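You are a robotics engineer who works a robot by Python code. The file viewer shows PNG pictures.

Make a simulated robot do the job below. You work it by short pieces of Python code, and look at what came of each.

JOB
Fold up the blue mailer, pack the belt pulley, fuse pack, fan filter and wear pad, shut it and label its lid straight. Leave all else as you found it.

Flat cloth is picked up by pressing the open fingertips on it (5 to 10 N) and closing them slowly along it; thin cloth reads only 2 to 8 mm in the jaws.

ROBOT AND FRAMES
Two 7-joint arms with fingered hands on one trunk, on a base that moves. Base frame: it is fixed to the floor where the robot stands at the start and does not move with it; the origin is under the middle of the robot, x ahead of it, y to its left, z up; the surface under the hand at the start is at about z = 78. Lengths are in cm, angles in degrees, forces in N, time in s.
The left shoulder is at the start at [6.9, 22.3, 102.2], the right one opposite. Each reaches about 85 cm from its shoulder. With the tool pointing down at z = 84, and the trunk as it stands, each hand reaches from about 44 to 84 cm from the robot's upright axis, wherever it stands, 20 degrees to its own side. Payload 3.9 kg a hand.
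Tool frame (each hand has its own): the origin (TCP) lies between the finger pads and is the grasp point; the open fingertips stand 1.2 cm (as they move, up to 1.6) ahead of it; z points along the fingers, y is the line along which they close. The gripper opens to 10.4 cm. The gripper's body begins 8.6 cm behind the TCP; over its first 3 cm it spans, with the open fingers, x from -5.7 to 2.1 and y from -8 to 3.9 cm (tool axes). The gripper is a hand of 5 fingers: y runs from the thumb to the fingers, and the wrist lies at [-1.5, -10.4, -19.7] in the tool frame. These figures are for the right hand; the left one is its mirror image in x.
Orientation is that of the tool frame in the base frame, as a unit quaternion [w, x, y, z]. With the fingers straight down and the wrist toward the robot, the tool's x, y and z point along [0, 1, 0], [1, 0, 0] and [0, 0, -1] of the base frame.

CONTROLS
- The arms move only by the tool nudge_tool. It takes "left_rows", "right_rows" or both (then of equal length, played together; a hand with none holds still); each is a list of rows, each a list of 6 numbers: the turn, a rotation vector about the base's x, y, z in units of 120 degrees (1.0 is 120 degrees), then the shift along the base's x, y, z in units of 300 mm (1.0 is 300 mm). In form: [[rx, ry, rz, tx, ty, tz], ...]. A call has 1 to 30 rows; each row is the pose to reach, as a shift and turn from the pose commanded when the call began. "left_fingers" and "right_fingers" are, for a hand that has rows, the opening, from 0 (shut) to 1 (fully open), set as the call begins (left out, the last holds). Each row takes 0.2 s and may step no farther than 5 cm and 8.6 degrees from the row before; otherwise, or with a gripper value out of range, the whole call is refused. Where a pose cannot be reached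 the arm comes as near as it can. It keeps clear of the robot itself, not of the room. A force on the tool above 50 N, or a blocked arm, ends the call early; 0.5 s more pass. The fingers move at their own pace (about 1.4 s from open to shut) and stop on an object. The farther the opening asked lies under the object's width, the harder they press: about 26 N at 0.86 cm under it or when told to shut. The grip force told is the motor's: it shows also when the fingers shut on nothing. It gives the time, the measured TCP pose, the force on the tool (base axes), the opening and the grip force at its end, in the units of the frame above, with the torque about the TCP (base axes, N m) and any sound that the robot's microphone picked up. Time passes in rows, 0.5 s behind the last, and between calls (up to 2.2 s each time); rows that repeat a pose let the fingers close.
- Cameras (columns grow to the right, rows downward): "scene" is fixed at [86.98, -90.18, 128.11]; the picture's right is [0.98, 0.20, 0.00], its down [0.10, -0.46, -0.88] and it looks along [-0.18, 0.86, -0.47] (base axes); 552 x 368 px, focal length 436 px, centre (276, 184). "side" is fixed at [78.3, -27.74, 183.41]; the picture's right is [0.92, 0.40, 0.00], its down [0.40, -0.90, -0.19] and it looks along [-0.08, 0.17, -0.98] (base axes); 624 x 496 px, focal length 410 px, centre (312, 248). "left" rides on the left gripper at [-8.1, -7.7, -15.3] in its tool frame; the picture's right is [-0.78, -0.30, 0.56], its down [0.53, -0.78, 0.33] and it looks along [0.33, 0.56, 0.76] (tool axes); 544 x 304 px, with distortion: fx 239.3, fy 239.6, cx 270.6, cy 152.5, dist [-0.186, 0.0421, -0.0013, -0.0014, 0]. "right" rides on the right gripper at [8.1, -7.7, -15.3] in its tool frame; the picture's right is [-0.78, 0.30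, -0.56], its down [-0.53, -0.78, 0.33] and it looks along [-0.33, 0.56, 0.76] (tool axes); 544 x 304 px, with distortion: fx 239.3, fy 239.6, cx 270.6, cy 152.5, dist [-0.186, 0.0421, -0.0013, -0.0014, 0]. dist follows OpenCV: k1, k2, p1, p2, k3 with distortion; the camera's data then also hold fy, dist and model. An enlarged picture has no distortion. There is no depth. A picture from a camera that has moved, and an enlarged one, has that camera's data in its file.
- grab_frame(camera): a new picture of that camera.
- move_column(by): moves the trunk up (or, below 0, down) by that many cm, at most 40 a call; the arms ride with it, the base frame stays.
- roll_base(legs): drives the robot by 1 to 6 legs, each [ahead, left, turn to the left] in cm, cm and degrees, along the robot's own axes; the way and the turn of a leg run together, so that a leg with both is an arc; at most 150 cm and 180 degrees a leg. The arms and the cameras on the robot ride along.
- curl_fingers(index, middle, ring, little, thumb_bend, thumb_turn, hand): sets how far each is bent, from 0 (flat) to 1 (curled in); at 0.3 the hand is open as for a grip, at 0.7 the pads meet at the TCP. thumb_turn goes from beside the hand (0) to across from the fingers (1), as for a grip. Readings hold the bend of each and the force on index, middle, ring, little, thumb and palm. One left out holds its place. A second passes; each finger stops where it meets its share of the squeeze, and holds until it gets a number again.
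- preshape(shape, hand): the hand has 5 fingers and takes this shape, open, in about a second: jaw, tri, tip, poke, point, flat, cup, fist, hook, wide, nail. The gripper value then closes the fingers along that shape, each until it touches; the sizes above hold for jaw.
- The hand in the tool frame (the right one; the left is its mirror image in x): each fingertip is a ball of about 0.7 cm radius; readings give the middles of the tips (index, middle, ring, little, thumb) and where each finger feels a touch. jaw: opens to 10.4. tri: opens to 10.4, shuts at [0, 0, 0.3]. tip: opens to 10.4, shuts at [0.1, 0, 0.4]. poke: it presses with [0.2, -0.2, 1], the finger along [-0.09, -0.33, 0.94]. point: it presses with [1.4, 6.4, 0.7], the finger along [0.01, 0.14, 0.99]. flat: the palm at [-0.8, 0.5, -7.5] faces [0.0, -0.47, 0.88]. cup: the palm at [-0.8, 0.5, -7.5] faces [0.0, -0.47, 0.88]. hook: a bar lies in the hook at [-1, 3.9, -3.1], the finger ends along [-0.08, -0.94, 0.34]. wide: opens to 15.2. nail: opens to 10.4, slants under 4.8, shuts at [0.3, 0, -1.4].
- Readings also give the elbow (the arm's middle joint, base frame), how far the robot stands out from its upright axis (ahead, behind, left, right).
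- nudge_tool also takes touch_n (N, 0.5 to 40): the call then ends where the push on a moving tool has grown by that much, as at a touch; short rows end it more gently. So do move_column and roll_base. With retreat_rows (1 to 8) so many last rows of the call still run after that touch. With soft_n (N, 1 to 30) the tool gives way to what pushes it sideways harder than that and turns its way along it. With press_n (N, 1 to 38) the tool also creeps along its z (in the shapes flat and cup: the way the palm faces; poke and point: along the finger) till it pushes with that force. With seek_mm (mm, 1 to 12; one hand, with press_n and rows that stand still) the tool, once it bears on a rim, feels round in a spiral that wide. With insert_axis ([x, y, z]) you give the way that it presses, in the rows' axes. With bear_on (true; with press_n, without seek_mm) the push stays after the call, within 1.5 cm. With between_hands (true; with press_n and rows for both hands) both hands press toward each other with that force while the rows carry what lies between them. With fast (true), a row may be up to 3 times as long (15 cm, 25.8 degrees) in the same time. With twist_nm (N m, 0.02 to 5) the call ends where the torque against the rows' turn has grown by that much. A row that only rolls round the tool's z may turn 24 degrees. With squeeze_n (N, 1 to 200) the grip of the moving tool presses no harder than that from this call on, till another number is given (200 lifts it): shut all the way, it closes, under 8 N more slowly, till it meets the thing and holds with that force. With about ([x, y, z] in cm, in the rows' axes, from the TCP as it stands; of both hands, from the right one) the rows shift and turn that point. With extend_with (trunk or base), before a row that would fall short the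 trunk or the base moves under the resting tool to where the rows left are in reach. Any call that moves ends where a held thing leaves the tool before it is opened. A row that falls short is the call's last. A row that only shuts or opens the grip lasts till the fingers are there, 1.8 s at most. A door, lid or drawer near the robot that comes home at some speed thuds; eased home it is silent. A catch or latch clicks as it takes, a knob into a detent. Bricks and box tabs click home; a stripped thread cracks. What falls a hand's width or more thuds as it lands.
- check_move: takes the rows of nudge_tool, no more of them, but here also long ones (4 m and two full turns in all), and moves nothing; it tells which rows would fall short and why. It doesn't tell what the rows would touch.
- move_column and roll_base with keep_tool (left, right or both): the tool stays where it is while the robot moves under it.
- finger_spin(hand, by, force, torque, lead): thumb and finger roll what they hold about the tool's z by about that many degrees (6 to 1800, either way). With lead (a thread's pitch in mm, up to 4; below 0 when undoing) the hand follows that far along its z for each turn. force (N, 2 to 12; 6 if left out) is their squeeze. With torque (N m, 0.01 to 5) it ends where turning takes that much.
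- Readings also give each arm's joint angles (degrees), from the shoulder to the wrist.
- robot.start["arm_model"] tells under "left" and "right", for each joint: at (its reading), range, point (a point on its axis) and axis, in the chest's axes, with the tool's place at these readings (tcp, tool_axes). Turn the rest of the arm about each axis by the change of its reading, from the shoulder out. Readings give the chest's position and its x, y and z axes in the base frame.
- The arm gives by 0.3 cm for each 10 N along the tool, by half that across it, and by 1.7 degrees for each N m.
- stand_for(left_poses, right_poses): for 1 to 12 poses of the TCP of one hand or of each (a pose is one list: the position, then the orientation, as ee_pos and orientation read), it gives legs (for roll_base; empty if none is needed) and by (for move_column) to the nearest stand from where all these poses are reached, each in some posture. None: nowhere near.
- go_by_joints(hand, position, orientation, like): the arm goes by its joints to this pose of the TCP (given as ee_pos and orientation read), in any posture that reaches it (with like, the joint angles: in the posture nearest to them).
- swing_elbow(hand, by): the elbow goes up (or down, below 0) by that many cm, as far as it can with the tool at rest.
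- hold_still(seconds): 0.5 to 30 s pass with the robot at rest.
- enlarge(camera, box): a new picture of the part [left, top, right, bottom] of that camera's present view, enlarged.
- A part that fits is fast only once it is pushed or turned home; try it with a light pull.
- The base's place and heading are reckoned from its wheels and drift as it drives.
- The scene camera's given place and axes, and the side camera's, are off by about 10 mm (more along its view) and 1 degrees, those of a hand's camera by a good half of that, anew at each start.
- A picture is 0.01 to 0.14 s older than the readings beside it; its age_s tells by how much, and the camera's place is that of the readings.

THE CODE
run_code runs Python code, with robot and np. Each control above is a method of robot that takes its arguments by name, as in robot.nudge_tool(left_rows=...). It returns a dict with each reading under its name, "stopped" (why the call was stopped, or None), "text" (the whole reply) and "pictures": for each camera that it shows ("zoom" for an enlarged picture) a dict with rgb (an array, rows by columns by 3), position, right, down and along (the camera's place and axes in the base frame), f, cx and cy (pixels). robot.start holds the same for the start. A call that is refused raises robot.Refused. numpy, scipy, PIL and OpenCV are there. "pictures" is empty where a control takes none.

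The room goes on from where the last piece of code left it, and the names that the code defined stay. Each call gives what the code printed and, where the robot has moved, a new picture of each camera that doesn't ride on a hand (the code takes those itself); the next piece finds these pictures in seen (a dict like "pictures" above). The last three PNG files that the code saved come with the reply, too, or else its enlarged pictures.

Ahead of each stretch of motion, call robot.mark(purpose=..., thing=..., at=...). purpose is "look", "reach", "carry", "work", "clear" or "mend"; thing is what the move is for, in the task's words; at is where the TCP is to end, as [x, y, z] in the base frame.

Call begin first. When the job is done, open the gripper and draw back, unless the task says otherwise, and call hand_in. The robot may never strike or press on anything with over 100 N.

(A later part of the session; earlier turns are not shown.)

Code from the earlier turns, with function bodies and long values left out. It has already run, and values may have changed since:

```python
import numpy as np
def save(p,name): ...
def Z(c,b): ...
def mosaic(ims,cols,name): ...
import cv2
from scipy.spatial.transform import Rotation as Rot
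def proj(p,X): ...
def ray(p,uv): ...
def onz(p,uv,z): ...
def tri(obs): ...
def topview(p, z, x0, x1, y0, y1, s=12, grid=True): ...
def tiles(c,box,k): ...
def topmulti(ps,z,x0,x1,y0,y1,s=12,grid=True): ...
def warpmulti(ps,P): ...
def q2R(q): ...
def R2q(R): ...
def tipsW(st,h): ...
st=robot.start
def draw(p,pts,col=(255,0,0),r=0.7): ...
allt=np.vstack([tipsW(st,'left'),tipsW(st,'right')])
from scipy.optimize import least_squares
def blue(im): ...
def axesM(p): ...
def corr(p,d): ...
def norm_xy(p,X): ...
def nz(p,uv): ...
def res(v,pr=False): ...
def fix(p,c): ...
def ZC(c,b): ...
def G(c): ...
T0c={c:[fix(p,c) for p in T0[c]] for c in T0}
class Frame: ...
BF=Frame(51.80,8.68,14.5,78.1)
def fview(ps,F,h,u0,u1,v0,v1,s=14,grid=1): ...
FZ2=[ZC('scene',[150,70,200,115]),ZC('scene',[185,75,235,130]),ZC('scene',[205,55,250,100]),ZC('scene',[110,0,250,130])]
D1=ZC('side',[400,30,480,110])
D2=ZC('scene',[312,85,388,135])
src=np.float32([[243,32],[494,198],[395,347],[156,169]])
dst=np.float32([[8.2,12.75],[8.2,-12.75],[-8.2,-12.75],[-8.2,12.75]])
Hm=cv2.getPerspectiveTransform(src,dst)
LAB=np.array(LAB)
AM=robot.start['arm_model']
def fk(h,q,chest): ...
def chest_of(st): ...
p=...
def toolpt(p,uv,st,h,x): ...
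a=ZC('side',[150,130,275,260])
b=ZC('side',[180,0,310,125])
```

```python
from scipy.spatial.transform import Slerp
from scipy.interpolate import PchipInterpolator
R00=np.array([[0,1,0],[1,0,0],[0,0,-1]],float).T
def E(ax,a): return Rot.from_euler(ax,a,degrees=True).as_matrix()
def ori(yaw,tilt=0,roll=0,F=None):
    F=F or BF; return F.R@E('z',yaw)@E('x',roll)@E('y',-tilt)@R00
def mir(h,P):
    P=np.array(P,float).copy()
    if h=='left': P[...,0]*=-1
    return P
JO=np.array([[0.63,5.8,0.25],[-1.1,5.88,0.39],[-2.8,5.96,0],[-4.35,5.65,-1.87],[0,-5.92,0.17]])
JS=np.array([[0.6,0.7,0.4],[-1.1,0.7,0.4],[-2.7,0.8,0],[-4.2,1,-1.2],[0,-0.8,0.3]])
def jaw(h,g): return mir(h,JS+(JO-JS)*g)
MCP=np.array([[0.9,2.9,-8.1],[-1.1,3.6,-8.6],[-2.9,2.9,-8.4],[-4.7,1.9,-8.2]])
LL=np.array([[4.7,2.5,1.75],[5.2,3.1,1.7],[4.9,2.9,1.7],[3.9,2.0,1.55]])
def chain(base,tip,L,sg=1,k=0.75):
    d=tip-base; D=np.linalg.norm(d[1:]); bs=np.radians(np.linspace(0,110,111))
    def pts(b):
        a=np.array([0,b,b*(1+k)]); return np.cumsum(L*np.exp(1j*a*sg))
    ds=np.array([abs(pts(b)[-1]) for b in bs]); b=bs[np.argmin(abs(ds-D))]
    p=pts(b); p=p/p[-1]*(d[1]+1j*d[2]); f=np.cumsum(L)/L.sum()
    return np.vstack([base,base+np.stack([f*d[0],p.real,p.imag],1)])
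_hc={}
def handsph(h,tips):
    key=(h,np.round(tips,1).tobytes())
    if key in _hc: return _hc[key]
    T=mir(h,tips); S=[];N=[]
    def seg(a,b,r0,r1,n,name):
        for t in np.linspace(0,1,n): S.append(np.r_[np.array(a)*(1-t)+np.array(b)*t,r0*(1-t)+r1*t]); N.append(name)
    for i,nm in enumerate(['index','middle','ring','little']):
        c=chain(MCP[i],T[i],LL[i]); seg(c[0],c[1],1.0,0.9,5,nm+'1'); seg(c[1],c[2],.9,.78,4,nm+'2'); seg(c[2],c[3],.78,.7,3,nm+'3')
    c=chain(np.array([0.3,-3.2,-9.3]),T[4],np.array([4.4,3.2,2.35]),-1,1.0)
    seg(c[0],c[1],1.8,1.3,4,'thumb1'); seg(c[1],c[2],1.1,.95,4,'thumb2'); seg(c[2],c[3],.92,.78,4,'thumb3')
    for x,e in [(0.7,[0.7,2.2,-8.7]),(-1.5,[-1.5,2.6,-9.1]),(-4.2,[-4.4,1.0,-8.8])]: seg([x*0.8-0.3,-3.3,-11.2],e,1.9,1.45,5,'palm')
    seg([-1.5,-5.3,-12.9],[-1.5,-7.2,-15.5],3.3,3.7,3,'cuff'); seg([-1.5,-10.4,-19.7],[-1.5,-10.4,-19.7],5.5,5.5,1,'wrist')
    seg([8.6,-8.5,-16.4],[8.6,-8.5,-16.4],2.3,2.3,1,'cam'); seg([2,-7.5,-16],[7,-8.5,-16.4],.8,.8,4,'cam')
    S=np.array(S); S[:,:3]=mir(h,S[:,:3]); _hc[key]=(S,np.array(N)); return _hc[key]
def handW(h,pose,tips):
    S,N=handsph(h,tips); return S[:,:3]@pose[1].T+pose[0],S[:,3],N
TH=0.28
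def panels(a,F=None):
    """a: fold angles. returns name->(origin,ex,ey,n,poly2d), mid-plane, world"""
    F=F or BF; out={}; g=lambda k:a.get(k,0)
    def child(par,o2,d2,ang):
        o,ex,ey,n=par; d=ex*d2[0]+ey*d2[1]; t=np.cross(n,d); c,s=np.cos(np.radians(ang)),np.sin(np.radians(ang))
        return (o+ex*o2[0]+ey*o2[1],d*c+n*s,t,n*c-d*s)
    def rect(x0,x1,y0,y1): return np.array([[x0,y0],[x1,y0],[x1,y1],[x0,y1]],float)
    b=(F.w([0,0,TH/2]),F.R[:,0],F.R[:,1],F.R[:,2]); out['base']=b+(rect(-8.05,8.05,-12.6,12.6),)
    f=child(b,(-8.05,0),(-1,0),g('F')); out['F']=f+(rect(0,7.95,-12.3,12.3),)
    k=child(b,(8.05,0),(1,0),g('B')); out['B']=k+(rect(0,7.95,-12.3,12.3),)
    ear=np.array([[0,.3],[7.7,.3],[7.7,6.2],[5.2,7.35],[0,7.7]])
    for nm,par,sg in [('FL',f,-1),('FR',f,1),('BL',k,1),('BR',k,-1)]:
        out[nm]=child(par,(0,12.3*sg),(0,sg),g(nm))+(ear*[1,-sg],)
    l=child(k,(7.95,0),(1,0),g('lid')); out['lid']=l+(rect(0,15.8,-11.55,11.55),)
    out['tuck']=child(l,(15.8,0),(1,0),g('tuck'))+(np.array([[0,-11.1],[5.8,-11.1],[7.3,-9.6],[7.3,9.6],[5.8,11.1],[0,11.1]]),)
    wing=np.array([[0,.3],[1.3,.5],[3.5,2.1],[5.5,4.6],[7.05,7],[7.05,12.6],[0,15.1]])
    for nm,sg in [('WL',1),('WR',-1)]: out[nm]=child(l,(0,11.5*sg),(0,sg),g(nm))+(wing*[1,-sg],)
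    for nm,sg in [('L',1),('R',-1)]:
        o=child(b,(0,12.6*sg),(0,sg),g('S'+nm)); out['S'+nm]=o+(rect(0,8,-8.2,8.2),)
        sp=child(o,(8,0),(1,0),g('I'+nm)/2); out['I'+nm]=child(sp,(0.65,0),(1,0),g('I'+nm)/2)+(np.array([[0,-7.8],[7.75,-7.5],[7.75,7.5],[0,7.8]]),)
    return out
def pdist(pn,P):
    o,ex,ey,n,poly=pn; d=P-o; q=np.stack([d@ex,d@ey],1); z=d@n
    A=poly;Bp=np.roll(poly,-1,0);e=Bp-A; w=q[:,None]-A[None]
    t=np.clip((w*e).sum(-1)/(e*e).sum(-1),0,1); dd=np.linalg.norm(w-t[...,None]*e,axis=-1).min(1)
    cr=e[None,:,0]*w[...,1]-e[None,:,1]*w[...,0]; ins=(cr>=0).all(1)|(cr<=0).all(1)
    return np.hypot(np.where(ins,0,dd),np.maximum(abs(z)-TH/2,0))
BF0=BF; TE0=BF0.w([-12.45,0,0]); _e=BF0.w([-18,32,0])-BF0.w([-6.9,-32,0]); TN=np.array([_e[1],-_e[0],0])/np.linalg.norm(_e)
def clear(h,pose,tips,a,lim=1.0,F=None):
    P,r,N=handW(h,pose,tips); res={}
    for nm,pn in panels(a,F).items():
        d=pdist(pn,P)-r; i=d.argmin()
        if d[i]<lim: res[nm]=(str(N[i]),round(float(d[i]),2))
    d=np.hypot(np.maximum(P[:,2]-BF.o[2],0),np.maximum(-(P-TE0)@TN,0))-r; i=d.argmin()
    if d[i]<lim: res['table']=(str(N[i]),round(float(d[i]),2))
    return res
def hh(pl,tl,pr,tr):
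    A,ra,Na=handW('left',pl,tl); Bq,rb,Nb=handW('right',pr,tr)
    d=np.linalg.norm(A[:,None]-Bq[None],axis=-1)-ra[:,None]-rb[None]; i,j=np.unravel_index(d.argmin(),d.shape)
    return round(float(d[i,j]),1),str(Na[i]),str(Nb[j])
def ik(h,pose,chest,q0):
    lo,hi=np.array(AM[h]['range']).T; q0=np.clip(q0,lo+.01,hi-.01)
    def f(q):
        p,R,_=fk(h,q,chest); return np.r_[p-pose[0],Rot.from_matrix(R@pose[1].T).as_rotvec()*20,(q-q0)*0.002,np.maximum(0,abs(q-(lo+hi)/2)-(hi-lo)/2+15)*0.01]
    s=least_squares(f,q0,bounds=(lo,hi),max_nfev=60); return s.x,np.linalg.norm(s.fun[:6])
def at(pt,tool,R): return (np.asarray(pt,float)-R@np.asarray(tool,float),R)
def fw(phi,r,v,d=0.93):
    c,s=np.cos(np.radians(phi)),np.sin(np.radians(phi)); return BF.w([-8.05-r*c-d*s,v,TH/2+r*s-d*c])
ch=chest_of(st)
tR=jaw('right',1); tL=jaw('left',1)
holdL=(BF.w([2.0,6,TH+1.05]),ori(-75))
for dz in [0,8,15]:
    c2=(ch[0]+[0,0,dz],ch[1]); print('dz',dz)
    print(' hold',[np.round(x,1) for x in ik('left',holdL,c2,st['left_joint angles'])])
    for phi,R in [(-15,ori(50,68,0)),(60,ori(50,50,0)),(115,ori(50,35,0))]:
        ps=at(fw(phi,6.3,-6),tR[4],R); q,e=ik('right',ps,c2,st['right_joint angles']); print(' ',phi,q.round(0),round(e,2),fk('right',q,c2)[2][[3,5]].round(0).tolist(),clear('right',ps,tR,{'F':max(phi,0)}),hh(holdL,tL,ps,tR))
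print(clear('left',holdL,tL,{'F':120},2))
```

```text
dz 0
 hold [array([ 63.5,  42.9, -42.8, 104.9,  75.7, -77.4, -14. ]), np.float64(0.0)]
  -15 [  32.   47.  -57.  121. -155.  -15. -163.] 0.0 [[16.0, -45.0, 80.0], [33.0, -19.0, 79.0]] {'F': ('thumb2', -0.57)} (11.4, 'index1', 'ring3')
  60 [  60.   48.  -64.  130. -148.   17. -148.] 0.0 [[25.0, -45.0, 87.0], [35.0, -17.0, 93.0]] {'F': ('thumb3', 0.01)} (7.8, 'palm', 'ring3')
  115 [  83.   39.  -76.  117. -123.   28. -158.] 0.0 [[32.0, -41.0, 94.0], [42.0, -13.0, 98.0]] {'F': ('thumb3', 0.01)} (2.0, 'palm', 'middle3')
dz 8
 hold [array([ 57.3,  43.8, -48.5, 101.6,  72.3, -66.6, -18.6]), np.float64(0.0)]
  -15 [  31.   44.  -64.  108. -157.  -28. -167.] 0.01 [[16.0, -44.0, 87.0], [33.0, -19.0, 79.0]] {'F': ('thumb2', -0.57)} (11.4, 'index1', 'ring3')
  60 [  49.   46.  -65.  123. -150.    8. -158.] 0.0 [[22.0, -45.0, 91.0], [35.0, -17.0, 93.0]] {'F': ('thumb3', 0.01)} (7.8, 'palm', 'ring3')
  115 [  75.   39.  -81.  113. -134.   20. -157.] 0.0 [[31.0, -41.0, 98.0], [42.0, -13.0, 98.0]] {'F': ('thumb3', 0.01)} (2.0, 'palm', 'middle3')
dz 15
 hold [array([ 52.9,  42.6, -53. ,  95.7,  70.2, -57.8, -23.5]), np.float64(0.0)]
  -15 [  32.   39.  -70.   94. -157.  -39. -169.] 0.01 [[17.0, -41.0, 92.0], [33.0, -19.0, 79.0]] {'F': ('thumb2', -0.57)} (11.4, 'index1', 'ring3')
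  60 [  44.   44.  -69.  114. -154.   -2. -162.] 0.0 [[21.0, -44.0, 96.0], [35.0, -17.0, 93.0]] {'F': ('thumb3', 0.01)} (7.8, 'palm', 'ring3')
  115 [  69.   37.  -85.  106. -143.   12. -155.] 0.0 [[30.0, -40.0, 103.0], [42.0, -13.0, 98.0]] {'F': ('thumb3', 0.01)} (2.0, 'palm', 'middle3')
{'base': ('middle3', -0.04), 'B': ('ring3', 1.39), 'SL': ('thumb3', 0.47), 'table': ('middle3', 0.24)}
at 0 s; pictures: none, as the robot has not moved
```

```python
CUR={'st':robot.start}
def meas(h,r=None):
    r=r or CUR['st']; return (np.array(r[h+'_ee_pos'],float),q2R(r[h+'_orientation']))
CMD={h:meas(h) for h in ['left','right']}
def tips(h): return np.array(CUR['st'][h+'_fingertips'],float)
def ang(Ra,Rb): return np.degrees(np.linalg.norm(Rot.from_matrix(Rb@Ra.T).as_rotvec()))
def curve(wps,v=3.0,w=7.0):
    """wps: poses or (pos,R,v); returns function of t in 0..1 and its length in rows"""
    P=np.array([p[0] for p in wps]); Rs=[p[1] for p in wps]
    d=[max(np.linalg.norm(P[i+1]-P[i])/(wps[i+1][2] if len(wps[i+1])>2 else v),ang(Rs[i],Rs[i+1])/w,1e-3) for i in range(len(wps)-1)]
    T=np.r_[0,np.cumsum(d)]; Rm=Rs[len(Rs)//2] if len(Rs)>2 else Rs[0]
    rv=np.array([Rot.from_matrix(R@Rm.T).as_rotvec() for R in Rs])
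    fp=PchipInterpolator(T/T[-1],P); fr=PchipInterpolator(T/T[-1],rv)
    return (lambda t:(fp(t),Rot.from_rotvec(fr(t)).as_matrix()@Rm)),T[-1]
def ease(n,e=1.5):
    k=np.arange(n)+0.5; s=np.minimum(1,np.minimum(k,n-k)/e); return np.cumsum(s)/s.sum()
def plan(left=None,right=None,v=3.0,w=7.0,n=None,start=None):
    W={h:x for h,x in [('left',left),('right',right)] if x is not None}; start=start or CMD
    C={h:curve([start[h]]+list(W[h]),v,w) for h in W}
    n=n or max(1,int(np.ceil(max(c[1] for c in C.values())+1.2)))
    while True:
        out={h:[C[h][0](t) for t in ease(n)] for h in W}; ok=True
        for h in W:
            L=[start[h]]+out[h]
            if any(np.linalg.norm(b[0]-a[0])>4.8 or ang(a[1],b[1])>8.4 for a,b in zip(L,L[1:])): ok=False
        if ok: return out
        n+=1
def rows(h,poses,c=None):
    c=c or CMD[h]
    return [[float(x) for x in np.r_[np.degrees(Rot.from_matrix(p[1]@c[1].T).as_rotvec())/120,(p[0]-c[0])/30]] for p in poses]
def check(pl):
    n=len(next(iter(pl.values()))); idx=np.unique(np.linspace(0,n-1,min(n,30)).round().astype(int))
    r=robot.check_move(**{h+'_rows':rows(h,[pl[h][i] for i in idx]) for h in pl}); print('check:',r['text'][:900]); return r
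def show(r=None,hs=('left','right')):
    r=r or CUR['st']
    print('t',r.get('time_s'),'stopped:',r.get('stopped'),{k:r[k] for k in r if 'sound' in k or 'heard' in k})
    for h in hs:
        m=meas(h,r); print(' ',h,'tcp(box)',BF.l(m[0]).round(2),'err',(BF.R.T@(m[0]-CMD[h][0])).round(2),round(ang(m[1],CMD[h][1]),1),'F(box)',(BF.R.T@np.array(r[h+'_wrist_force'])).round(1),'ff',r[h+'_finger forces'],'open',r[h+'_opening'],'q',np.round(r[h+'_joint angles']).astype(int).tolist())
LOG=[]
def upd(r,sync=()):
    CUR['st']={**CUR['st'],**r}; LOG.append(r['text'])
    for h in sync: CMD[h]=meas(h)
    known=set(robot.start.keys())
    ex=[l for l in r['text'].split('\n') if l.split(':')[0] not in known]
    if ex: print('  >>',' | '.join(ex)[:700])
    return r
def run(pl,lf=None,rf=None,quiet=False,**kw):
    n=len(next(iter(pl.values()))); k=int(np.ceil(n/30)); cuts=np.linspace(0,n,k+1).round().astype(int)
    for a,b in zip(cuts,cuts[1:]):
        args={h+'_rows':rows(h,pl[h][a:b]) for h in pl}
        if a==0:
            if lf is not None: args['left_fingers']=lf
            if rf is not None: args['right_fingers']=rf
        r=robot.nudge_tool(**args,**kw); upd(r)
        for h in pl:
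            CMD[h]=pl[h][b-1][:2]
            if r['stopped'] or 'press_n' in kw or 'soft_n' in kw or np.linalg.norm(meas(h)[0]-CMD[h][0])>1.5: CMD[h]=meas(h)
        if r['stopped']: break
    if not quiet: show(r,tuple(pl))
    return r
def mark(purpose,thing,pose): robot.mark(purpose=purpose,thing=thing,at=[round(float(x),1) for x in pose[0]])
holdL=(BF.w([2.0,7,TH+1.05]),ori(-75))
robot.mark(purpose="reach",thing="blue mailer",at=[round(float(x),1) for x in holdL[0]])
r=upd(robot.move_column(by=8),('left','right')); show(); print(r['chest position'],r['chest axes'],r['trunk travel left (down, up)'])
Ra=ori(50,75)
wR=[at(BF.w([-19.5,-10,9]),tR[4],ori(30,45)),at(BF.w([-18.3,-7.5,0.5]),tR[4],ori(48,70)),at(BF.w([-16.6,-6.5,-2.4]),tR[4],Ra)+(1.5,),at(BF.w([-14.5,-6,-2.5]),tR[4],Ra)+(1.2,)]
wL=[(holdL[0]+[0,0,4],holdL[1]),(holdL[0]+[0,0,0.6],holdL[1],1.5)]
pl=plan(wL,wR); print(len(pl['left']))
for a,b in zip(pl['left'],pl['right']): print(BF.l(b[0]+b[1]@tR[4]).round(1),clear('right',b,tR,{}),hh(a,tL,b,tR))
check(pl)
```

```text
t 1.6 stopped: None {}
  left tcp(box) [-4.04 10.29 25.12] err [0. 0. 0.] 0.0 F(box) [-0.9  0.5  0.3] ff [0.0, 0.1, 0.0, 0.0, 0.0, 0.0] open 10.36 q [77, 39, -41, 124, 57, -115, 59]
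  right tcp(box) [ -4.97 -20.9   29.26] err [0. 0. 0.] 0.0 F(box) [ 0.2 -0.5 -0.5] ff [0.0, 0.0, 0.0, 0.0, 0.0, 0.0] open 10.38 q [103, 36, -69, 104, -113, 98, -118]
[-0.09, 0.06, 111.39] [[0.9953, 0.0, -0.0974], [0.0, 1.0, -0.0002], [0.0974, 0.0002, 0.9953]] [-23.0, 16.1]
19
[-11.4 -18.9  28.3] {} (10.4, 'cam', 'cam')
[-13.2 -17.5  26. ] {} (9.9, 'cam', 'cam')
[-14.7 -16.2  23.7] {} (11.0, 'cam', 'cam')
[-16.1 -15.   21.4] {} (13.1, 'cam', 'cam')
[-17.2 -13.8  19.2] {} (15.9, 'cam', 'cam')
[-18.2 -12.8  17. ] {} (15.8, 'index1', 'index3')
[-18.8 -11.9  14.8] {} (15.2, 'index1', 'index3')
[-19.3 -11.1  12.7] {} (15.0, 'index1', 'index3')
[-19.5 -10.4  10.7] {} (15.1, 'index1', 'index3')
[-19.5  -9.9   8.7] {} (15.3, 'index1', 'middle3')
[-19.3  -9.4   6.6] {} (15.6, 'index1', 'middle3')
[-19.1  -8.9   4.6] {} (16.1, 'index1', 'middle3')
[-18.8  -8.3   2.7] {} (16.5, 'index1', 'ring3')
[-18.4  -7.7   1. ] {} (16.7, 'index1', 'ring3')
[-17.9  -7.1  -0.6] {} (16.6, 'index1', 'ring3')
[-17.   -6.7  -2.1] {} (16.0, 'index1', 'ring3')
[-16.1  -6.3  -2.4] {} (15.2, 'index1', 'ring3')
[-14.9  -6.1  -2.5] {'F': ('thumb2', 0.61)} (14.1, 'index1', 'ring3')
[-14.5  -6.   -2.5] {'F': ('thumb2', 0.36)} (13.7, 'index1', 'ring3')
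check: right hand would fall short: row 7, 8, 9, 10, 11 (row 7: joint 4 at its end (1 is at the shoulder); short by 1.8 cm and 5.0 degrees; another posture of the arm reaches the last pose; with extend_with the robot looks for a place from which the rows are in reach)
left fingertips at the last pose, as now bent (base frame): [[54.1, 10.6, 80.0], [55.6, 11.3, 79.9], [57.1, 12.1, 80.3], [58.3, 13.1, 82.2], [48.8, 21.0, 80.2]]
right fingertips at the last pose, as now bent (base frame): [[39.8, 2.4, 87.1], [41.4, 1.8, 87.2], [42.8, 0.7, 87.3], [43.3, -1.6, 87.6], [39.0, -0.6, 75.8]]
at 2 s; pictures: scene, side
```

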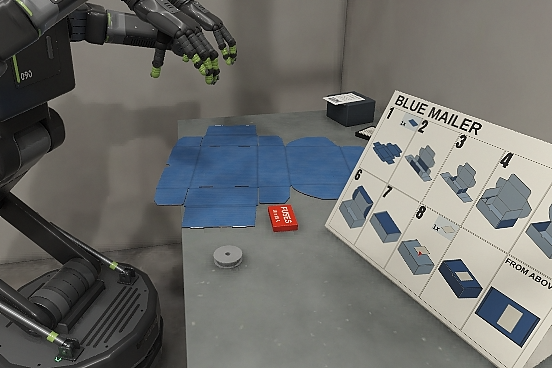

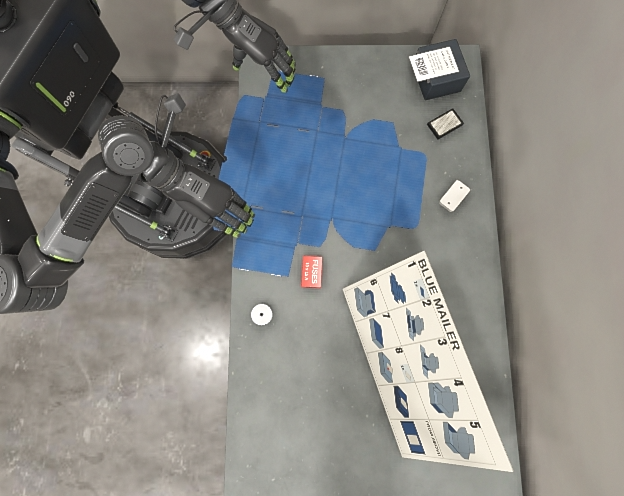

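```python
holdL=(BF.w([2.0,6,TH+1.05]),ori(-75))
wR=[at(BF.w([-14.5,-11,11]),tR[4],ori(35,38)),at(BF.w([-18.3,-7.5,1.0]),tR[4],ori(50,66)),at(BF.w([-16.8,-6.5,-2.3]),tR[4],Ra)+(1.5,),at(BF.w([-14.5,-6,-2.5]),tR[4],Ra)+(1.2,)]
wL=[(holdL[0]+[0,0,4],holdL[1]),(holdL[0]+[0,0,0.6],holdL[1],1.5)]
pl=plan(wL,wR); print(len(pl['left']))
for a,b in zip(pl['left'],pl['right']): print(BF.l(b[0]+b[1]@tR[4]).round(1),clear('right',b,tR,{}),hh(a,tL,b,tR))
r=check(pl)
if 'short' not in r['text']:
    mark("reach","blue mailer",pl['right'][-1]); run(pl)
    mark("work","blue mailer",holdL)
    r=run({'left':[CMD['left']]*4},press_n=9,bear_on=True); print(r['text'])
    print(BF.l(tipsW(r,'left')).round(2))
```

```text
19
[-10.8 -19.   28.5] {} (10.6, 'cam', 'cam')
[-11.2 -17.8  26.5] {} (10.4, 'cam', 'cam')
[-11.5 -16.6  24.5] {} (10.8, 'cam', 'cam')
[-11.9 -15.5  22.5] {} (12.0, 'cam', 'cam')
[-12.3 -14.5  20.5] {} (13.8, 'cam', 'cam')
[-12.7 -13.6  18.4] {} (12.6, 'index1', 'index3')
[-13.1 -12.7  16.4] {} (11.2, 'index1', 'index3')
[-13.6 -11.9  14.3] {} (10.4, 'index1', 'index3')
[-14.1 -11.3  12.2] {} (10.3, 'index1', 'index3')
[-14.8 -10.8  10.2] {} (10.7, 'index1', 'middle3')
[-15.9 -10.1   7.9] {} (11.7, 'index1', 'middle3')
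[-17.1  -9.3   5.6] {} (13.2, 'index1', 'ring3')
[-18.   -8.4   3.3] {} (14.5, 'index1', 'ring3')
[-18.4  -7.6   1.3] {} (15.5, 'index1', 'ring3')
[-17.8  -7.   -0.6] {} (15.7, 'index1', 'ring3')
[-17.   -6.6  -2.1] {} (15.5, 'index1', 'ring3')
[-16.2  -6.4  -2.4] {} (14.8, 'index1', 'ring3')
[-15.   -6.1  -2.5] {'F': ('thumb2', 0.64)} (13.6, 'index1', 'ring3')
[-14.5  -6.   -2.5] {'F': ('thumb2', 0.36)} (13.2, 'index1', 'ring3')
check: every row is in reach
left fingertips at the last pose, as now bent (base frame): [[54.3, 9.6, 80.0], [55.9, 10.3, 79.9], [57.4, 11.1, 80.3], [58.5, 12.1, 82.2], [49.1, 20.1, 80.2]]
right fingertips at the last pose, as now bent (base frame): [[39.8, 2.4, 87.1], [41.4, 1.8, 87.2], [42.8, 0.7, 87.3], [43.3, -1.6, 87.6], [39.0, -0.6, 75.8]]
  >> right_touch: [-, -, -, -, [-0.34, -4.28, -2.32]] | left joints allow a turn about the tool's z of: [150.0, -180.0] | right joints allow a turn about the tool's z of: [70.0, -20.0]
t 6.6 stopped: None {}
  left tcp(box) [1.71 6.02 2.34] err [-0.29  0.02  0.41] 0.3 F(box) [-0.4  0.5  0.7] ff [0.1, 0.0, 0.1, 0.0, 0.0, 0.1] open 10.36 q [55, 41, -51, 94, 74, -67, -22]
  right tcp(box) [-13.81  -4.73   3.57] err [-0.18  0.22  0.31] 0.3 F(box) [-0.4  0.5 -0.8] ff [0.1, 0.0, 0.1, 0.1, 0.3, 0.0] open 10.39 q [25, 40, -63, 98, -160, -39, -162]
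  >> left_mean force: [-0.19, 0.15, 2.5] | left_still pressing with: 9 | left_touch: [-, [0.83, 6.21, 1.19], -, -, -] | right_mean force: [-0.09, 0.25, -0.44] | left joints allow a turn about the tool's z of: [150.0, -110.0]
t 7.8 stopped: None {}
  left tcp(box) [1.85 5.95 1.18] err [0. 0. 0.] 0.0 F(box) [-0.3  1.5  7.8] ff [0.0, 7.3, 0.0, 0.0, 0.0, 0.1] open 10.32 q [54, 41, -51, 94, 74, -65, -23]
time_s: 7.8
left_ee_pos: [52.1, 14.9, 79.28]
left_orientation: [0.004, 0.967, 0.256, 0.002]
left_wrist_force: [-0.7, 1.4, 7.8]
left_mean force: [-0.19, 0.15, 2.5]
left_still pressing with: 9
left_moment: [-0.3, -0.26, 0.01]
left_opening: 10.32
left_finger_force: 0.0
left_shape: jaw
left_bend: [0.3, 0.3, 0.3, 0.3, 0.3, 0.97]
left_finger forces: [0.0, 7.3, 0.0, 0.0, 0.0, 0.1]
left_fingertips: [[-0.62, 5.78, 0.26], [1.11, 5.93, 0.32], [2.78, 5.94, 0.0], [4.4, 5.62, -1.85], [0.0, -5.96, 0.19]]
left_touch: [-, [0.83, 6.21, 1.19], -, -, -]
left_joint angles: [53.6, 40.9, -50.6, 93.9, 73.8, -64.7, -22.9]
left_elbow: [23.78, 42.83, 94.93]
right_ee_pos: [39.68, 0.61, 81.59]
right_orientation: [0.132, 0.174, 0.774, 0.594]
right_wrist_force: [0.4, 0.5, 0.3]
right_mean force: [-0.09, 0.25, -0.44]
right_moment: [0.02, 0.02, 0.01]
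right_opening: 10.39
right_finger_force: 0.1
right_shape: jaw
right_bend: [0.3, 0.3, 0.3, 0.3, 0.3, 0.97]
right_finger forces: [0.0, 0.0, 0.1, 0.0, 0.1, 0.0]
right_fingertips: [[0.64, 5.79, 0.22], [-1.08, 5.88, 0.39], [-2.8, 5.96, 0.0], [-4.32, 5.66, -1.88], [0.03, -6.0, 0.21]]
right_joint angles: [24.9, 39.7, -62.6, 98.3, -160.5, -39.5, -162.1]
right_elbow: [13.25, -41.83, 86.61]
left joints allow a turn about the tool's z of: [150.0, -110.0]
trunk travel left (down, up): [-23.0, 16.1]
robot x, y, heading: [-0.07, -0.3, 0.1]
stands out: [59.5, 40.3, 50.7, 49.6]
chest position: [-0.32, 0.08, 111.45]
chest axes: [[0.9955, 0.0001, -0.0946], [-0.0001, 1.0, -0.0002], [0.0946, 0.0002, 0.9955]]
[[ 2.76  0.2   0.97]
 [ 4.47  0.51  0.91]
 [ 6.08  0.94  1.24]
 [ 7.56  1.69  3.09]
 [ 0.29 11.7   0.94]]
at 8 s; pictures: scene, side
```

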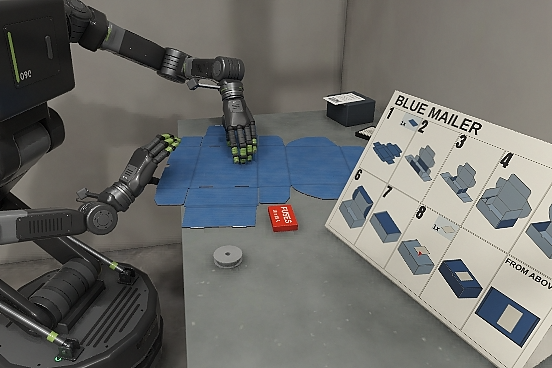

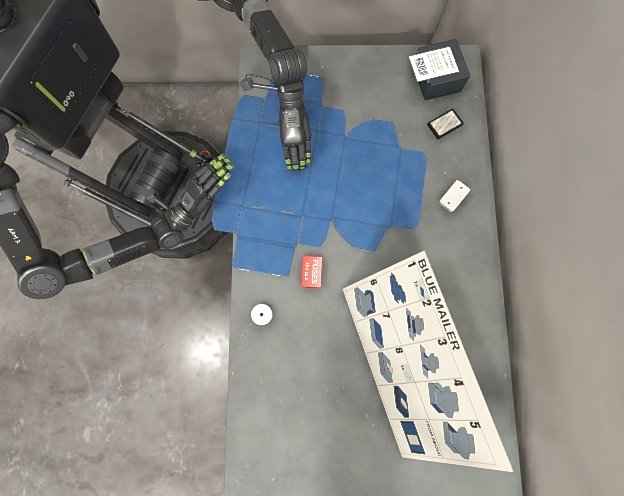

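```python
BF=Frame(51.80,8.68,14.5,78.0); TH=0.26
g=robot.grab_frame(camera='right'); print([k for k in g.keys()], g['text'][:300])
CMD['right']=meas('right')
wR=[at(fw(phi,6.3,-6),tR[4],ori(50,t))+(1.6,) for phi,t in [(0,72),(20,68),(40,63),(60,58),(80,53),(97,49),(112,45)]]
pl=plan(right=wR)
for b in pl['right']: print(BF.l(b[0]+b[1]@tR[4]).round(1),hh(meas('left'),tL,b,tR))
r=check(pl)
if 'short' not in r['text']:
    mark("work","blue mailer front wall",pl['right'][-1]); r=run(pl); show(r,('left',))
    print(BF.l(tipsW(r,'right')).round(2))
    mosaic([ZC('scene',[145,105,300,235])['rgb'],ZC('side',[205,80,350,260])['rgb']],2,"a.png")
```

```text
['stopped', 'text', 'taken', 'pictures'] taken
[-14.5  -5.9  -1.7] (12.9, 'index1', 'ring3')
[-14.3  -6.   -0.2] (12.3, 'palm', 'ring3')
[-14.3  -6.    1.4] (11.9, 'palm', 'ring3')
[-13.8  -6.    2.8] (11.2, 'palm', 'ring3')
[-13.1  -6.    4.1] (10.3, 'palm', 'ring3')
[-12.   -6.    5.1] (9.4, 'palm', 'middle3')
[-10.9  -6.    5.9] (8.2, 'palm', 'middle3')
[-9.6 -6.   6.3] (7.0, 'palm', 'middle3')
[-8.3 -6.   6.5] (5.8, 'palm', 'middle3')
[-7.  -6.   6.4] (4.6, 'palm', 'middle3')
[-6.6 -6.   6.3] (4.1, 'palm', 'middle3')
check: every row is in reach
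right fingertips at the last pose, as now bent (base frame): [[50.0, 9.0, 92.5], [51.6, 8.4, 92.5], [53.0, 7.4, 92.8], [53.7, 5.4, 94.0], [46.9, 1.1, 84.2]]
  >> left_still pressing with: 9 | left_touch: [-, [0.66, 6.52, 1.08], -, -, [-0.12, -5.99, 0.79]] | right_touch: [-, -, -, -, [-0.26, -5.71, 0.51]] | right joints allow a turn about the tool's z of: [40.0, -90.0]
t 10.5 stopped: None {}
  right tcp(box) [-4.07 -3.04 10.69] err [-0.13 -0.15  0.06] 0.1 F(box) [-4.9 -3.  -1.9] ff [0.0, 0.1, 0.0, 0.1, 4.4, 0.0] open 9.76 q [67, 40, -83, 107, -148, 4, -146]
t 10.5 stopped: None {}
  left tcp(box) [2.   5.86 1.57] err [ 0.15 -0.09  0.29] 0.4 F(box) [3.1 0.3 7.2] ff [0.1, 5.9, 0.1, 0.0, 1.0, 0.0] open 9.96 q [54, 41, -50, 94, 74, -65, -22]
[[-1.82  0.64 14.62]
 [-0.39 -0.33 14.56]
 [ 0.79 -1.6  14.89]
 [ 0.97 -3.76 16.01]
 [-6.82 -6.21  6.36]]
at 11 s; pictures: scene, side, a.png
```

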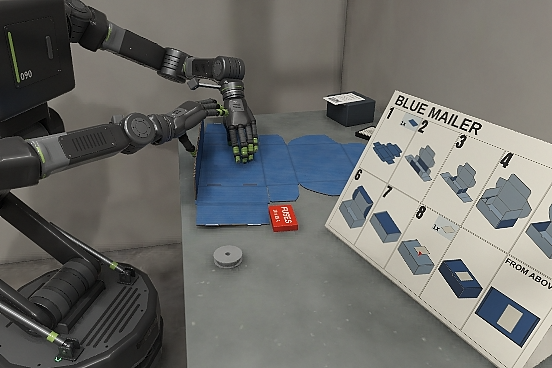

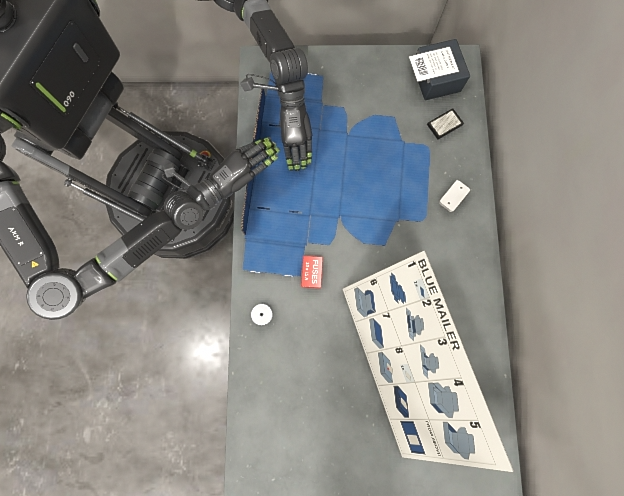

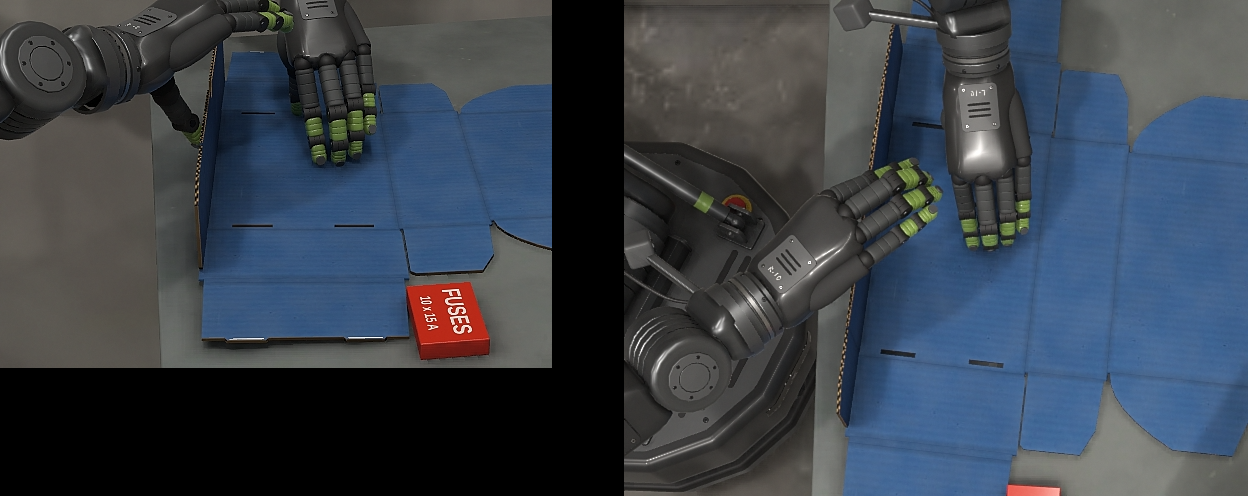

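```python
def overlay(p,a,F=None,names=None,hands=True,col=(255,255,0)):
    im=np.ascontiguousarray(p['rgb']).copy()
    for nm,(o,ex,ey,n,poly) in panels(a,F).items():
        if names and nm not in names: continue
        P=o+poly[:,:1]*ex+poly[:,1:]*ey
        if ((P-p['position'])@p['along']).min()<1: continue
        cv2.polylines(im,[np.round(proj(p,P)*8).astype(np.int32)],True,col,1,cv2.LINE_AA,3)
    if hands:
        q=dict(p); q['rgb']=im; T=np.vstack([tipsW(CUR['st'],h) for h in ['left','right']]); T=T[(T-p['position'])@p['along']>1]; im=draw(q,T)
    return im
def tilesC(c,box,k): return [fix(p,c) for p in tiles(c,box,k)]
REF=fview(T0c['side'],BF,TH,-20,42,-32,32,24,0); REFs=fview(T0c['scene'],BF,TH,-20,42,-32,32,24,0)
FEAT={'sRB':(4.25,-12),'sRF':(-4.25,-12),'sLB':(4.25,12),'wR':(28.6,-18.5),'wL':(28.6,18.5),'eRB':(14.3,-20),'eLB':(14.3,20),'tR':(38.5,-10.5),'tL':(38.5,10.5),'iRF':(-7.5,-29),'iLB':(7.5,29),'gL':(16,12.5),'gR':(16,-12.5)}
def fitflat(ps,F,use,m=3.0):
    cur=blue(fview(ps,F,TH,-20,42,-32,32,24,0)); ref=blue(REF); A=[];Bq=[]
    for n in use:
        u,v=FEAT[n]; c,r_=int((32-v)*24),int((42-u)*24); h=50 if n[0] in 'st' else 32; M=int(m*24)
        tpl=ref[max(r_-h,0):r_+h+1,max(c-h,0):c+h+1]; r0,c0=max(r_-h-M,0),max(c-h-M,0)
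        res_=cv2.matchTemplate(cur[r0:r_+h+M+1,c0:c+h+M+1],tpl,cv2.TM_CCOEFF_NORMED); _,mx,_,loc=cv2.minMaxLoc(res_)
        du=-(r0+loc[1]-max(r_-h,0))/24; dv=-(c0+loc[0]-max(c-h,0))/24; print(n,round(du,2),round(dv,2),round(mx,2),end='; ')
        if mx>0.8: A.append((u,v));Bq.append((u+du,v+dv))
    A=np.array(A);Bq=np.array(Bq)
    f=lambda x:(A@E('z',x[2])[:2,:2].T+x[:2]-Bq).ravel()
    s_=least_squares(f,[0,0,0],loss='soft_l1',f_scale=0.1); o=F.w([s_.x[0],s_.x[1],0]); print('\nshift',s_.x.round(2),'res',np.abs(s_.fun).max().round(2))
    return Frame(o[0],o[1],F.a+s_.x[2],78.0)
ps=tilesC('side',[205,65,440,290],3)
F1=fitflat(ps,Frame(*BF.w([2.2,0.3,0])[:2],18.5),['sRB','sRF','wR','wL','eRB','eLB','tR','tL','iRF','gL','gR'])
print(F1.o,F1.a)
mosaic([overlay(ZC('scene',[145,105,300,235]),{'F':92},F1),overlay(ZC('side',[205,65,440,290]),{'F':92},F1)],2,"a.png")
```

```text
sRB -1.0 -0.17 0.98; sRF -1.04 0.04 0.72; wR 1.96 1.75 1.0; wL -0.08 1.46 1.0; eRB -1.04 -0.25 1.0; eLB 1.67 -0.71 1.0; tR -0.96 -0.42 1.0; tL -0.33 2.67 1.0; iRF -1.62 -1.62 1.0; gL -0.79 -0.29 1.0; gR -1.0 -0.29 1.0; 
shift [-0.81 -0.11 -0.49] res 3.11
[53.12157871  9.161856   78.        ] 18.006730791592314
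at 15 s; pictures: a.png
```

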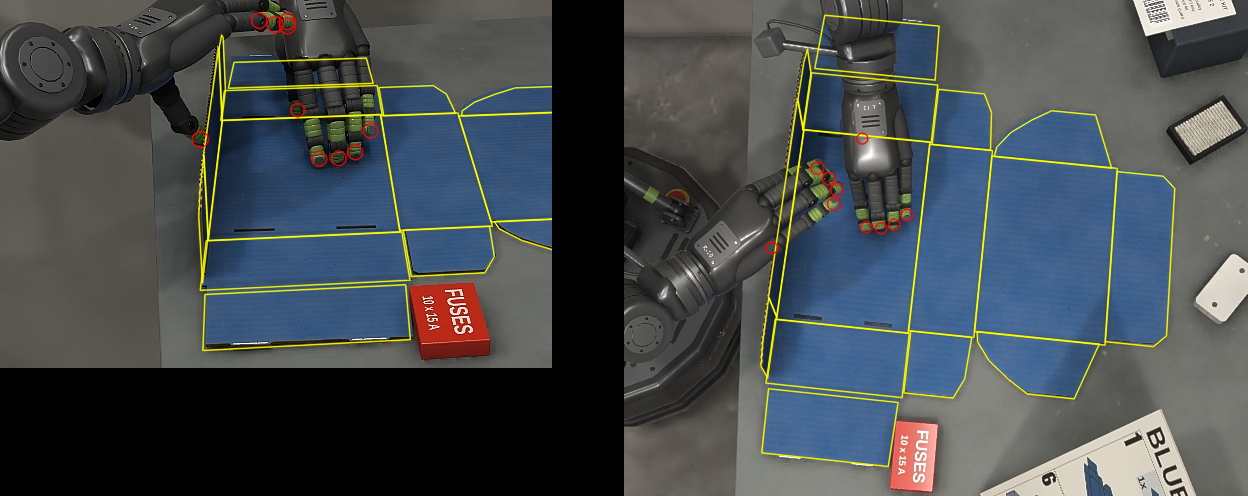

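```python
def fitflat(ps,F,use,m=1.5,REF=REF):
    cur=blue(fview(ps,F,TH,-20,42,-32,32,24,0)); ref=blue(REF); A=[];Bq=[]
    for n in use:
        u,v=FEAT[n]; c,r_=int((32-v)*24),int((42-u)*24); h=50 if n[0] in 'st' else 32; M=int(m*24)
        tpl=ref[max(r_-h,0):r_+h+1,max(c-h,0):c+h+1]; r0,c0=max(r_-h-M,0),max(c-h-M,0)
        res_=cv2.matchTemplate(cur[r0:r_+h+M+1,c0:c+h+M+1],tpl,cv2.TM_SQDIFF); mn,_,loc,_=cv2.minMaxLoc(res_)
        mx=1-mn/((tpl-tpl.mean())**2).sum()
        du=-(r0+loc[1]-max(r_-h,0))/24; dv=-(c0+loc[0]-max(c-h,0))/24; print(n,round(du,2),round(dv,2),round(float(mx),2),end='; ')
        if mx>0.5: A.append((u,v));Bq.append((u+du,v+dv))
    A=np.array(A);Bq=np.array(Bq)
    f=lambda x:(A@E('z',x[2])[:2,:2].T+x[:2]-Bq).ravel()
    s_=least_squares(f,[0,0,0],loss='soft_l1',f_scale=0.1); o=F.w([s_.x[0],s_.x[1],0]); print('\nshift',s_.x.round(2),'res',np.abs(s_.fun).max().round(2))
    return Frame(o[0],o[1],F.a+s_.x[2],78.0)
ps=tilesC('side',[205,65,440,290],3)
F1=fitflat(ps,F1,['sRB','sRF','wR','wL','eRB','eLB','tR','tL','iRF','gL','gR'])
print(F1.o,F1.a); BF=F1
mosaic([overlay(ZC('scene',[170,120,260,225]),{'F':88},F1),overlay(ZC('side',[215,150,300,250]),{'F':88},F1),overlay(G('left'),{'F':88},F1),overlay(G('right'),{'F':88},F1)],2,"a.png")
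print(BF.l(tipsW(CUR['st'],'right'))[4])
```

```text
sRB 0.08 -0.04 0.98; sRF 0.0 -0.04 0.5; wR 0.08 0.08 0.99; wL -0.12 0.08 1.0; eRB 0.12 0.0 1.0; eLB -0.12 0.0 1.0; tR 0.04 0.17 1.0; tL -0.08 0.17 1.0; iRF 0.12 -0.08 1.0; gL -0.08 0.04 0.99; gR 0.08 0.0 0.99; 
shift [-0.01 -0.06  0.31] res 0.05
[53.12598537  9.10179859 78.        ] 18.31752062611012
[-8.60506831 -5.72847105  6.35836147]
at 20 s; pictures: a.png
```

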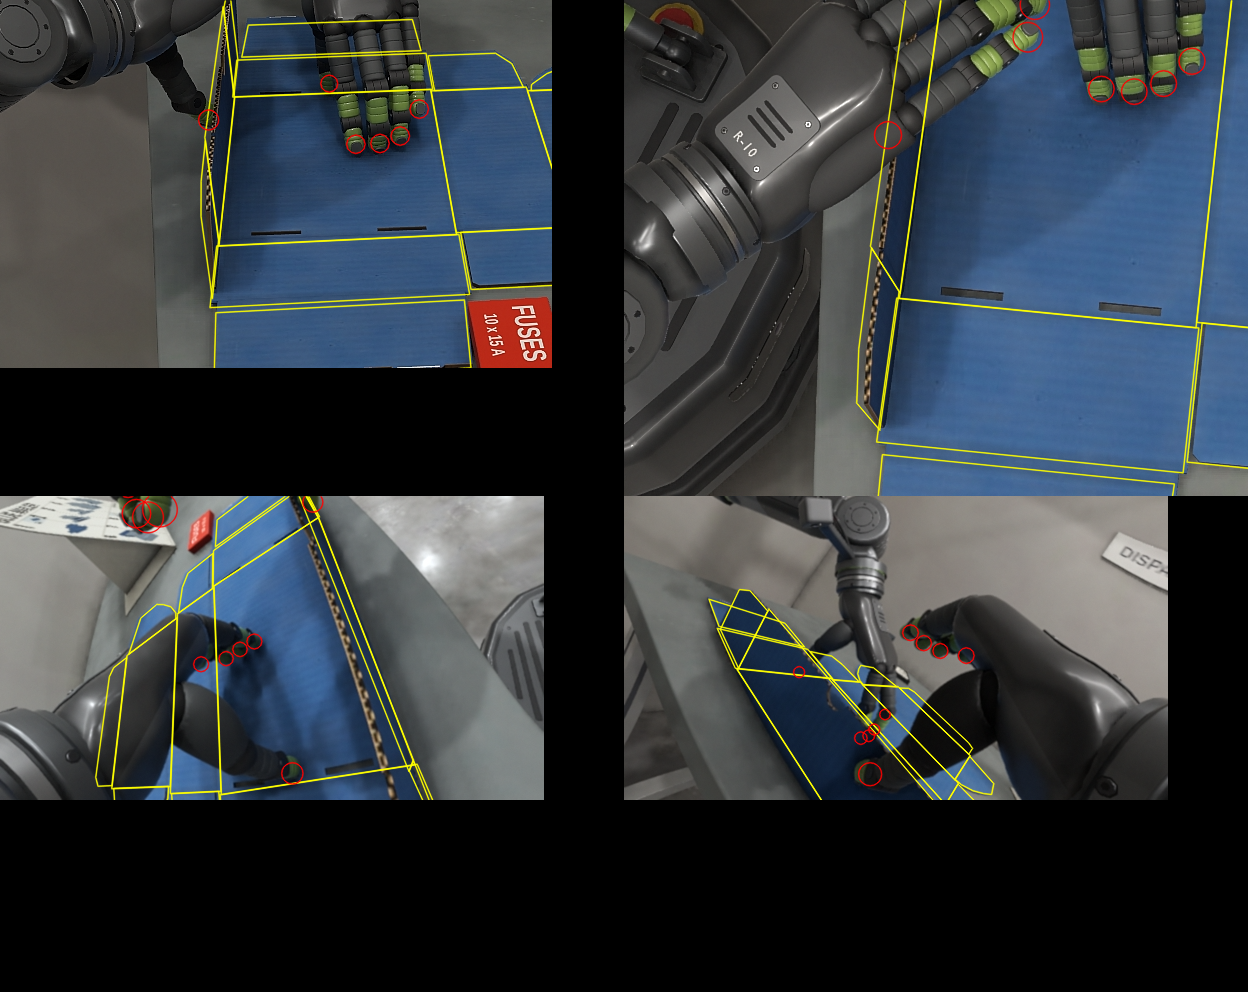

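```python
CMD['left']=meas('left')
mark("work","blue mailer front wall",CMD['left'])
r=run({'left':[CMD['left']]*4},press_n=20,bear_on=True)
tRn=tips('right')
wR=[at(fw(phi,6.3,-5.8),tRn[4],ori(48,t))+(1.2,) for phi,t in [(105,48),(119,50)]]
pl=plan(right=wR)
for b in pl['right']: print(BF.l(b[0]+b[1]@tRn[4]).round(1),hh(meas('left'),tips('left'),b,tRn))
print(clear('left',meas('left'),tips('left'),{'F':119},2))
r=check(pl)
if 'short' not in r['text']:
    mark("work","blue mailer front wall",pl['right'][-1]); r=run(pl); show(r,('left',))
    print(BF.l(tipsW(r,'right'))[4].round(2))
    A1=[overlay(ZC('scene',[170,120,260,225]),{'F':118}),overlay(ZC('side',[215,150,300,250]),{'F':118})]
    pl=plan(right=[at(fw(phi,6.3,-5.8),tRn[4],ori(48,t))+(1.4,) for phi,t in [(103,48),(86,46)]]); r=run(pl)
    print(BF.l(tipsW(r,'right'))[4].round(2))
    mosaic(A1+[overlay(ZC('scene',[170,120,260,225]),{'F':90}),overlay(ZC('side',[215,150,300,250]),{'F':90})],2,"a.png")
```

```text
>> left_mean force: [1.25, 1.81, 15.37] | left_still pressing with: 20 | left_touch: [-, [0.82, 6.17, 1.07], -, -, [-0.4, -6.05, 0.83]] | right_mean force: [-2.33, -1.15, -1.6] | right_touch: [-, -, -, -, [-0.5, -5.39, 0.43]] | left joints allow a turn about the tool's z of: [150.0, -100.0]
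t 21.5 stopped: None {}
  left tcp(box) [1.   5.67 1.26] err [0. 0. 0.] 0.0 F(box) [ 2.3  2.6 19.2] ff [0.0, 12.7, 0.1, 0.1, 6.4, 0.0] open 9.5 q [53, 41, -50, 94, 73, -64, -23]
[-8.  -5.6  6.5] (4.3, 'palm', 'middle3')
[-7.  -5.8  6.4] (4.5, 'palm', 'index3')
[-6.1 -5.8  6.2] (4.2, 'palm', 'index3')
[-5.8 -5.8  6.1] (4.1, 'palm', 'index3')
{'base': ('thumb3', -0.1), 'SL': ('thumb3', 0.8), 'table': ('thumb3', 0.16)}
check: every row is in reach
right fingertips at the last pose, as now bent (base frame): [[51.9, 8.9, 92.9], [53.5, 8.4, 92.9], [54.9, 7.4, 93.2], [55.6, 5.3, 94.2], [49.4, 1.8, 84.2]]
  >> left_still pressing with: 20 | left_touch: [-, [0.81, 6.18, 1.11], -, -, [-0.35, -6.32, 0.85]] | right_touch: [-, -, -, -, [-0.25, -6.42, 0.84]] | right joints allow a turn about the tool's z of: [50.0, -80.0]
t 23.1 stopped: None {}
  right tcp(box) [-3.81 -2.99 10.83] err [-0.44  0.08  0.22] 0.6 F(box) [-2.8  0.6  0.6] ff [0.0, 0.1, 0.0, 0.1, 3.9, 0.0] open 9.38 q [68, 38, -85, 100, -148, -6, -146]
t 23.1 stopped: None {}
  left tcp(box) [0.97 5.67 1.25] err [-0.03 -0.   -0.01] 0.3 F(box) [ 1.7  1.6 18. ] ff [0.0, 11.7, 0.0, 0.0, 6.7, 0.0] open 9.35 q [53, 41, -50, 94, 73, -64, -23]
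[-6.46 -5.56  6.39]
  >> left_still pressing with: 20 | left_touch: [-, [0.83, 6.22, 1.14], -, -, [-0.43, -6.15, 0.8]] | right_touch: [-, -, -, -, [-0.44, -5.18, 0.39]] | right joints allow a turn about the tool's z of: [50.0, -80.0]
t 25.4 stopped: None {}
  right tcp(box) [-6.87 -2.83 10.55] err [-0.1   0.02 -0.06] 0.4 F(box) [-2.1 -0.4  0.9] ff [0.1, 0.1, 0.0, 0.1, 1.9, 0.0] open 9.36 q [67, 42, -85, 108, -148, 1, -146]
[-9.53 -5.62  6.46]
at 26 s; pictures: scene, side, a.png
```

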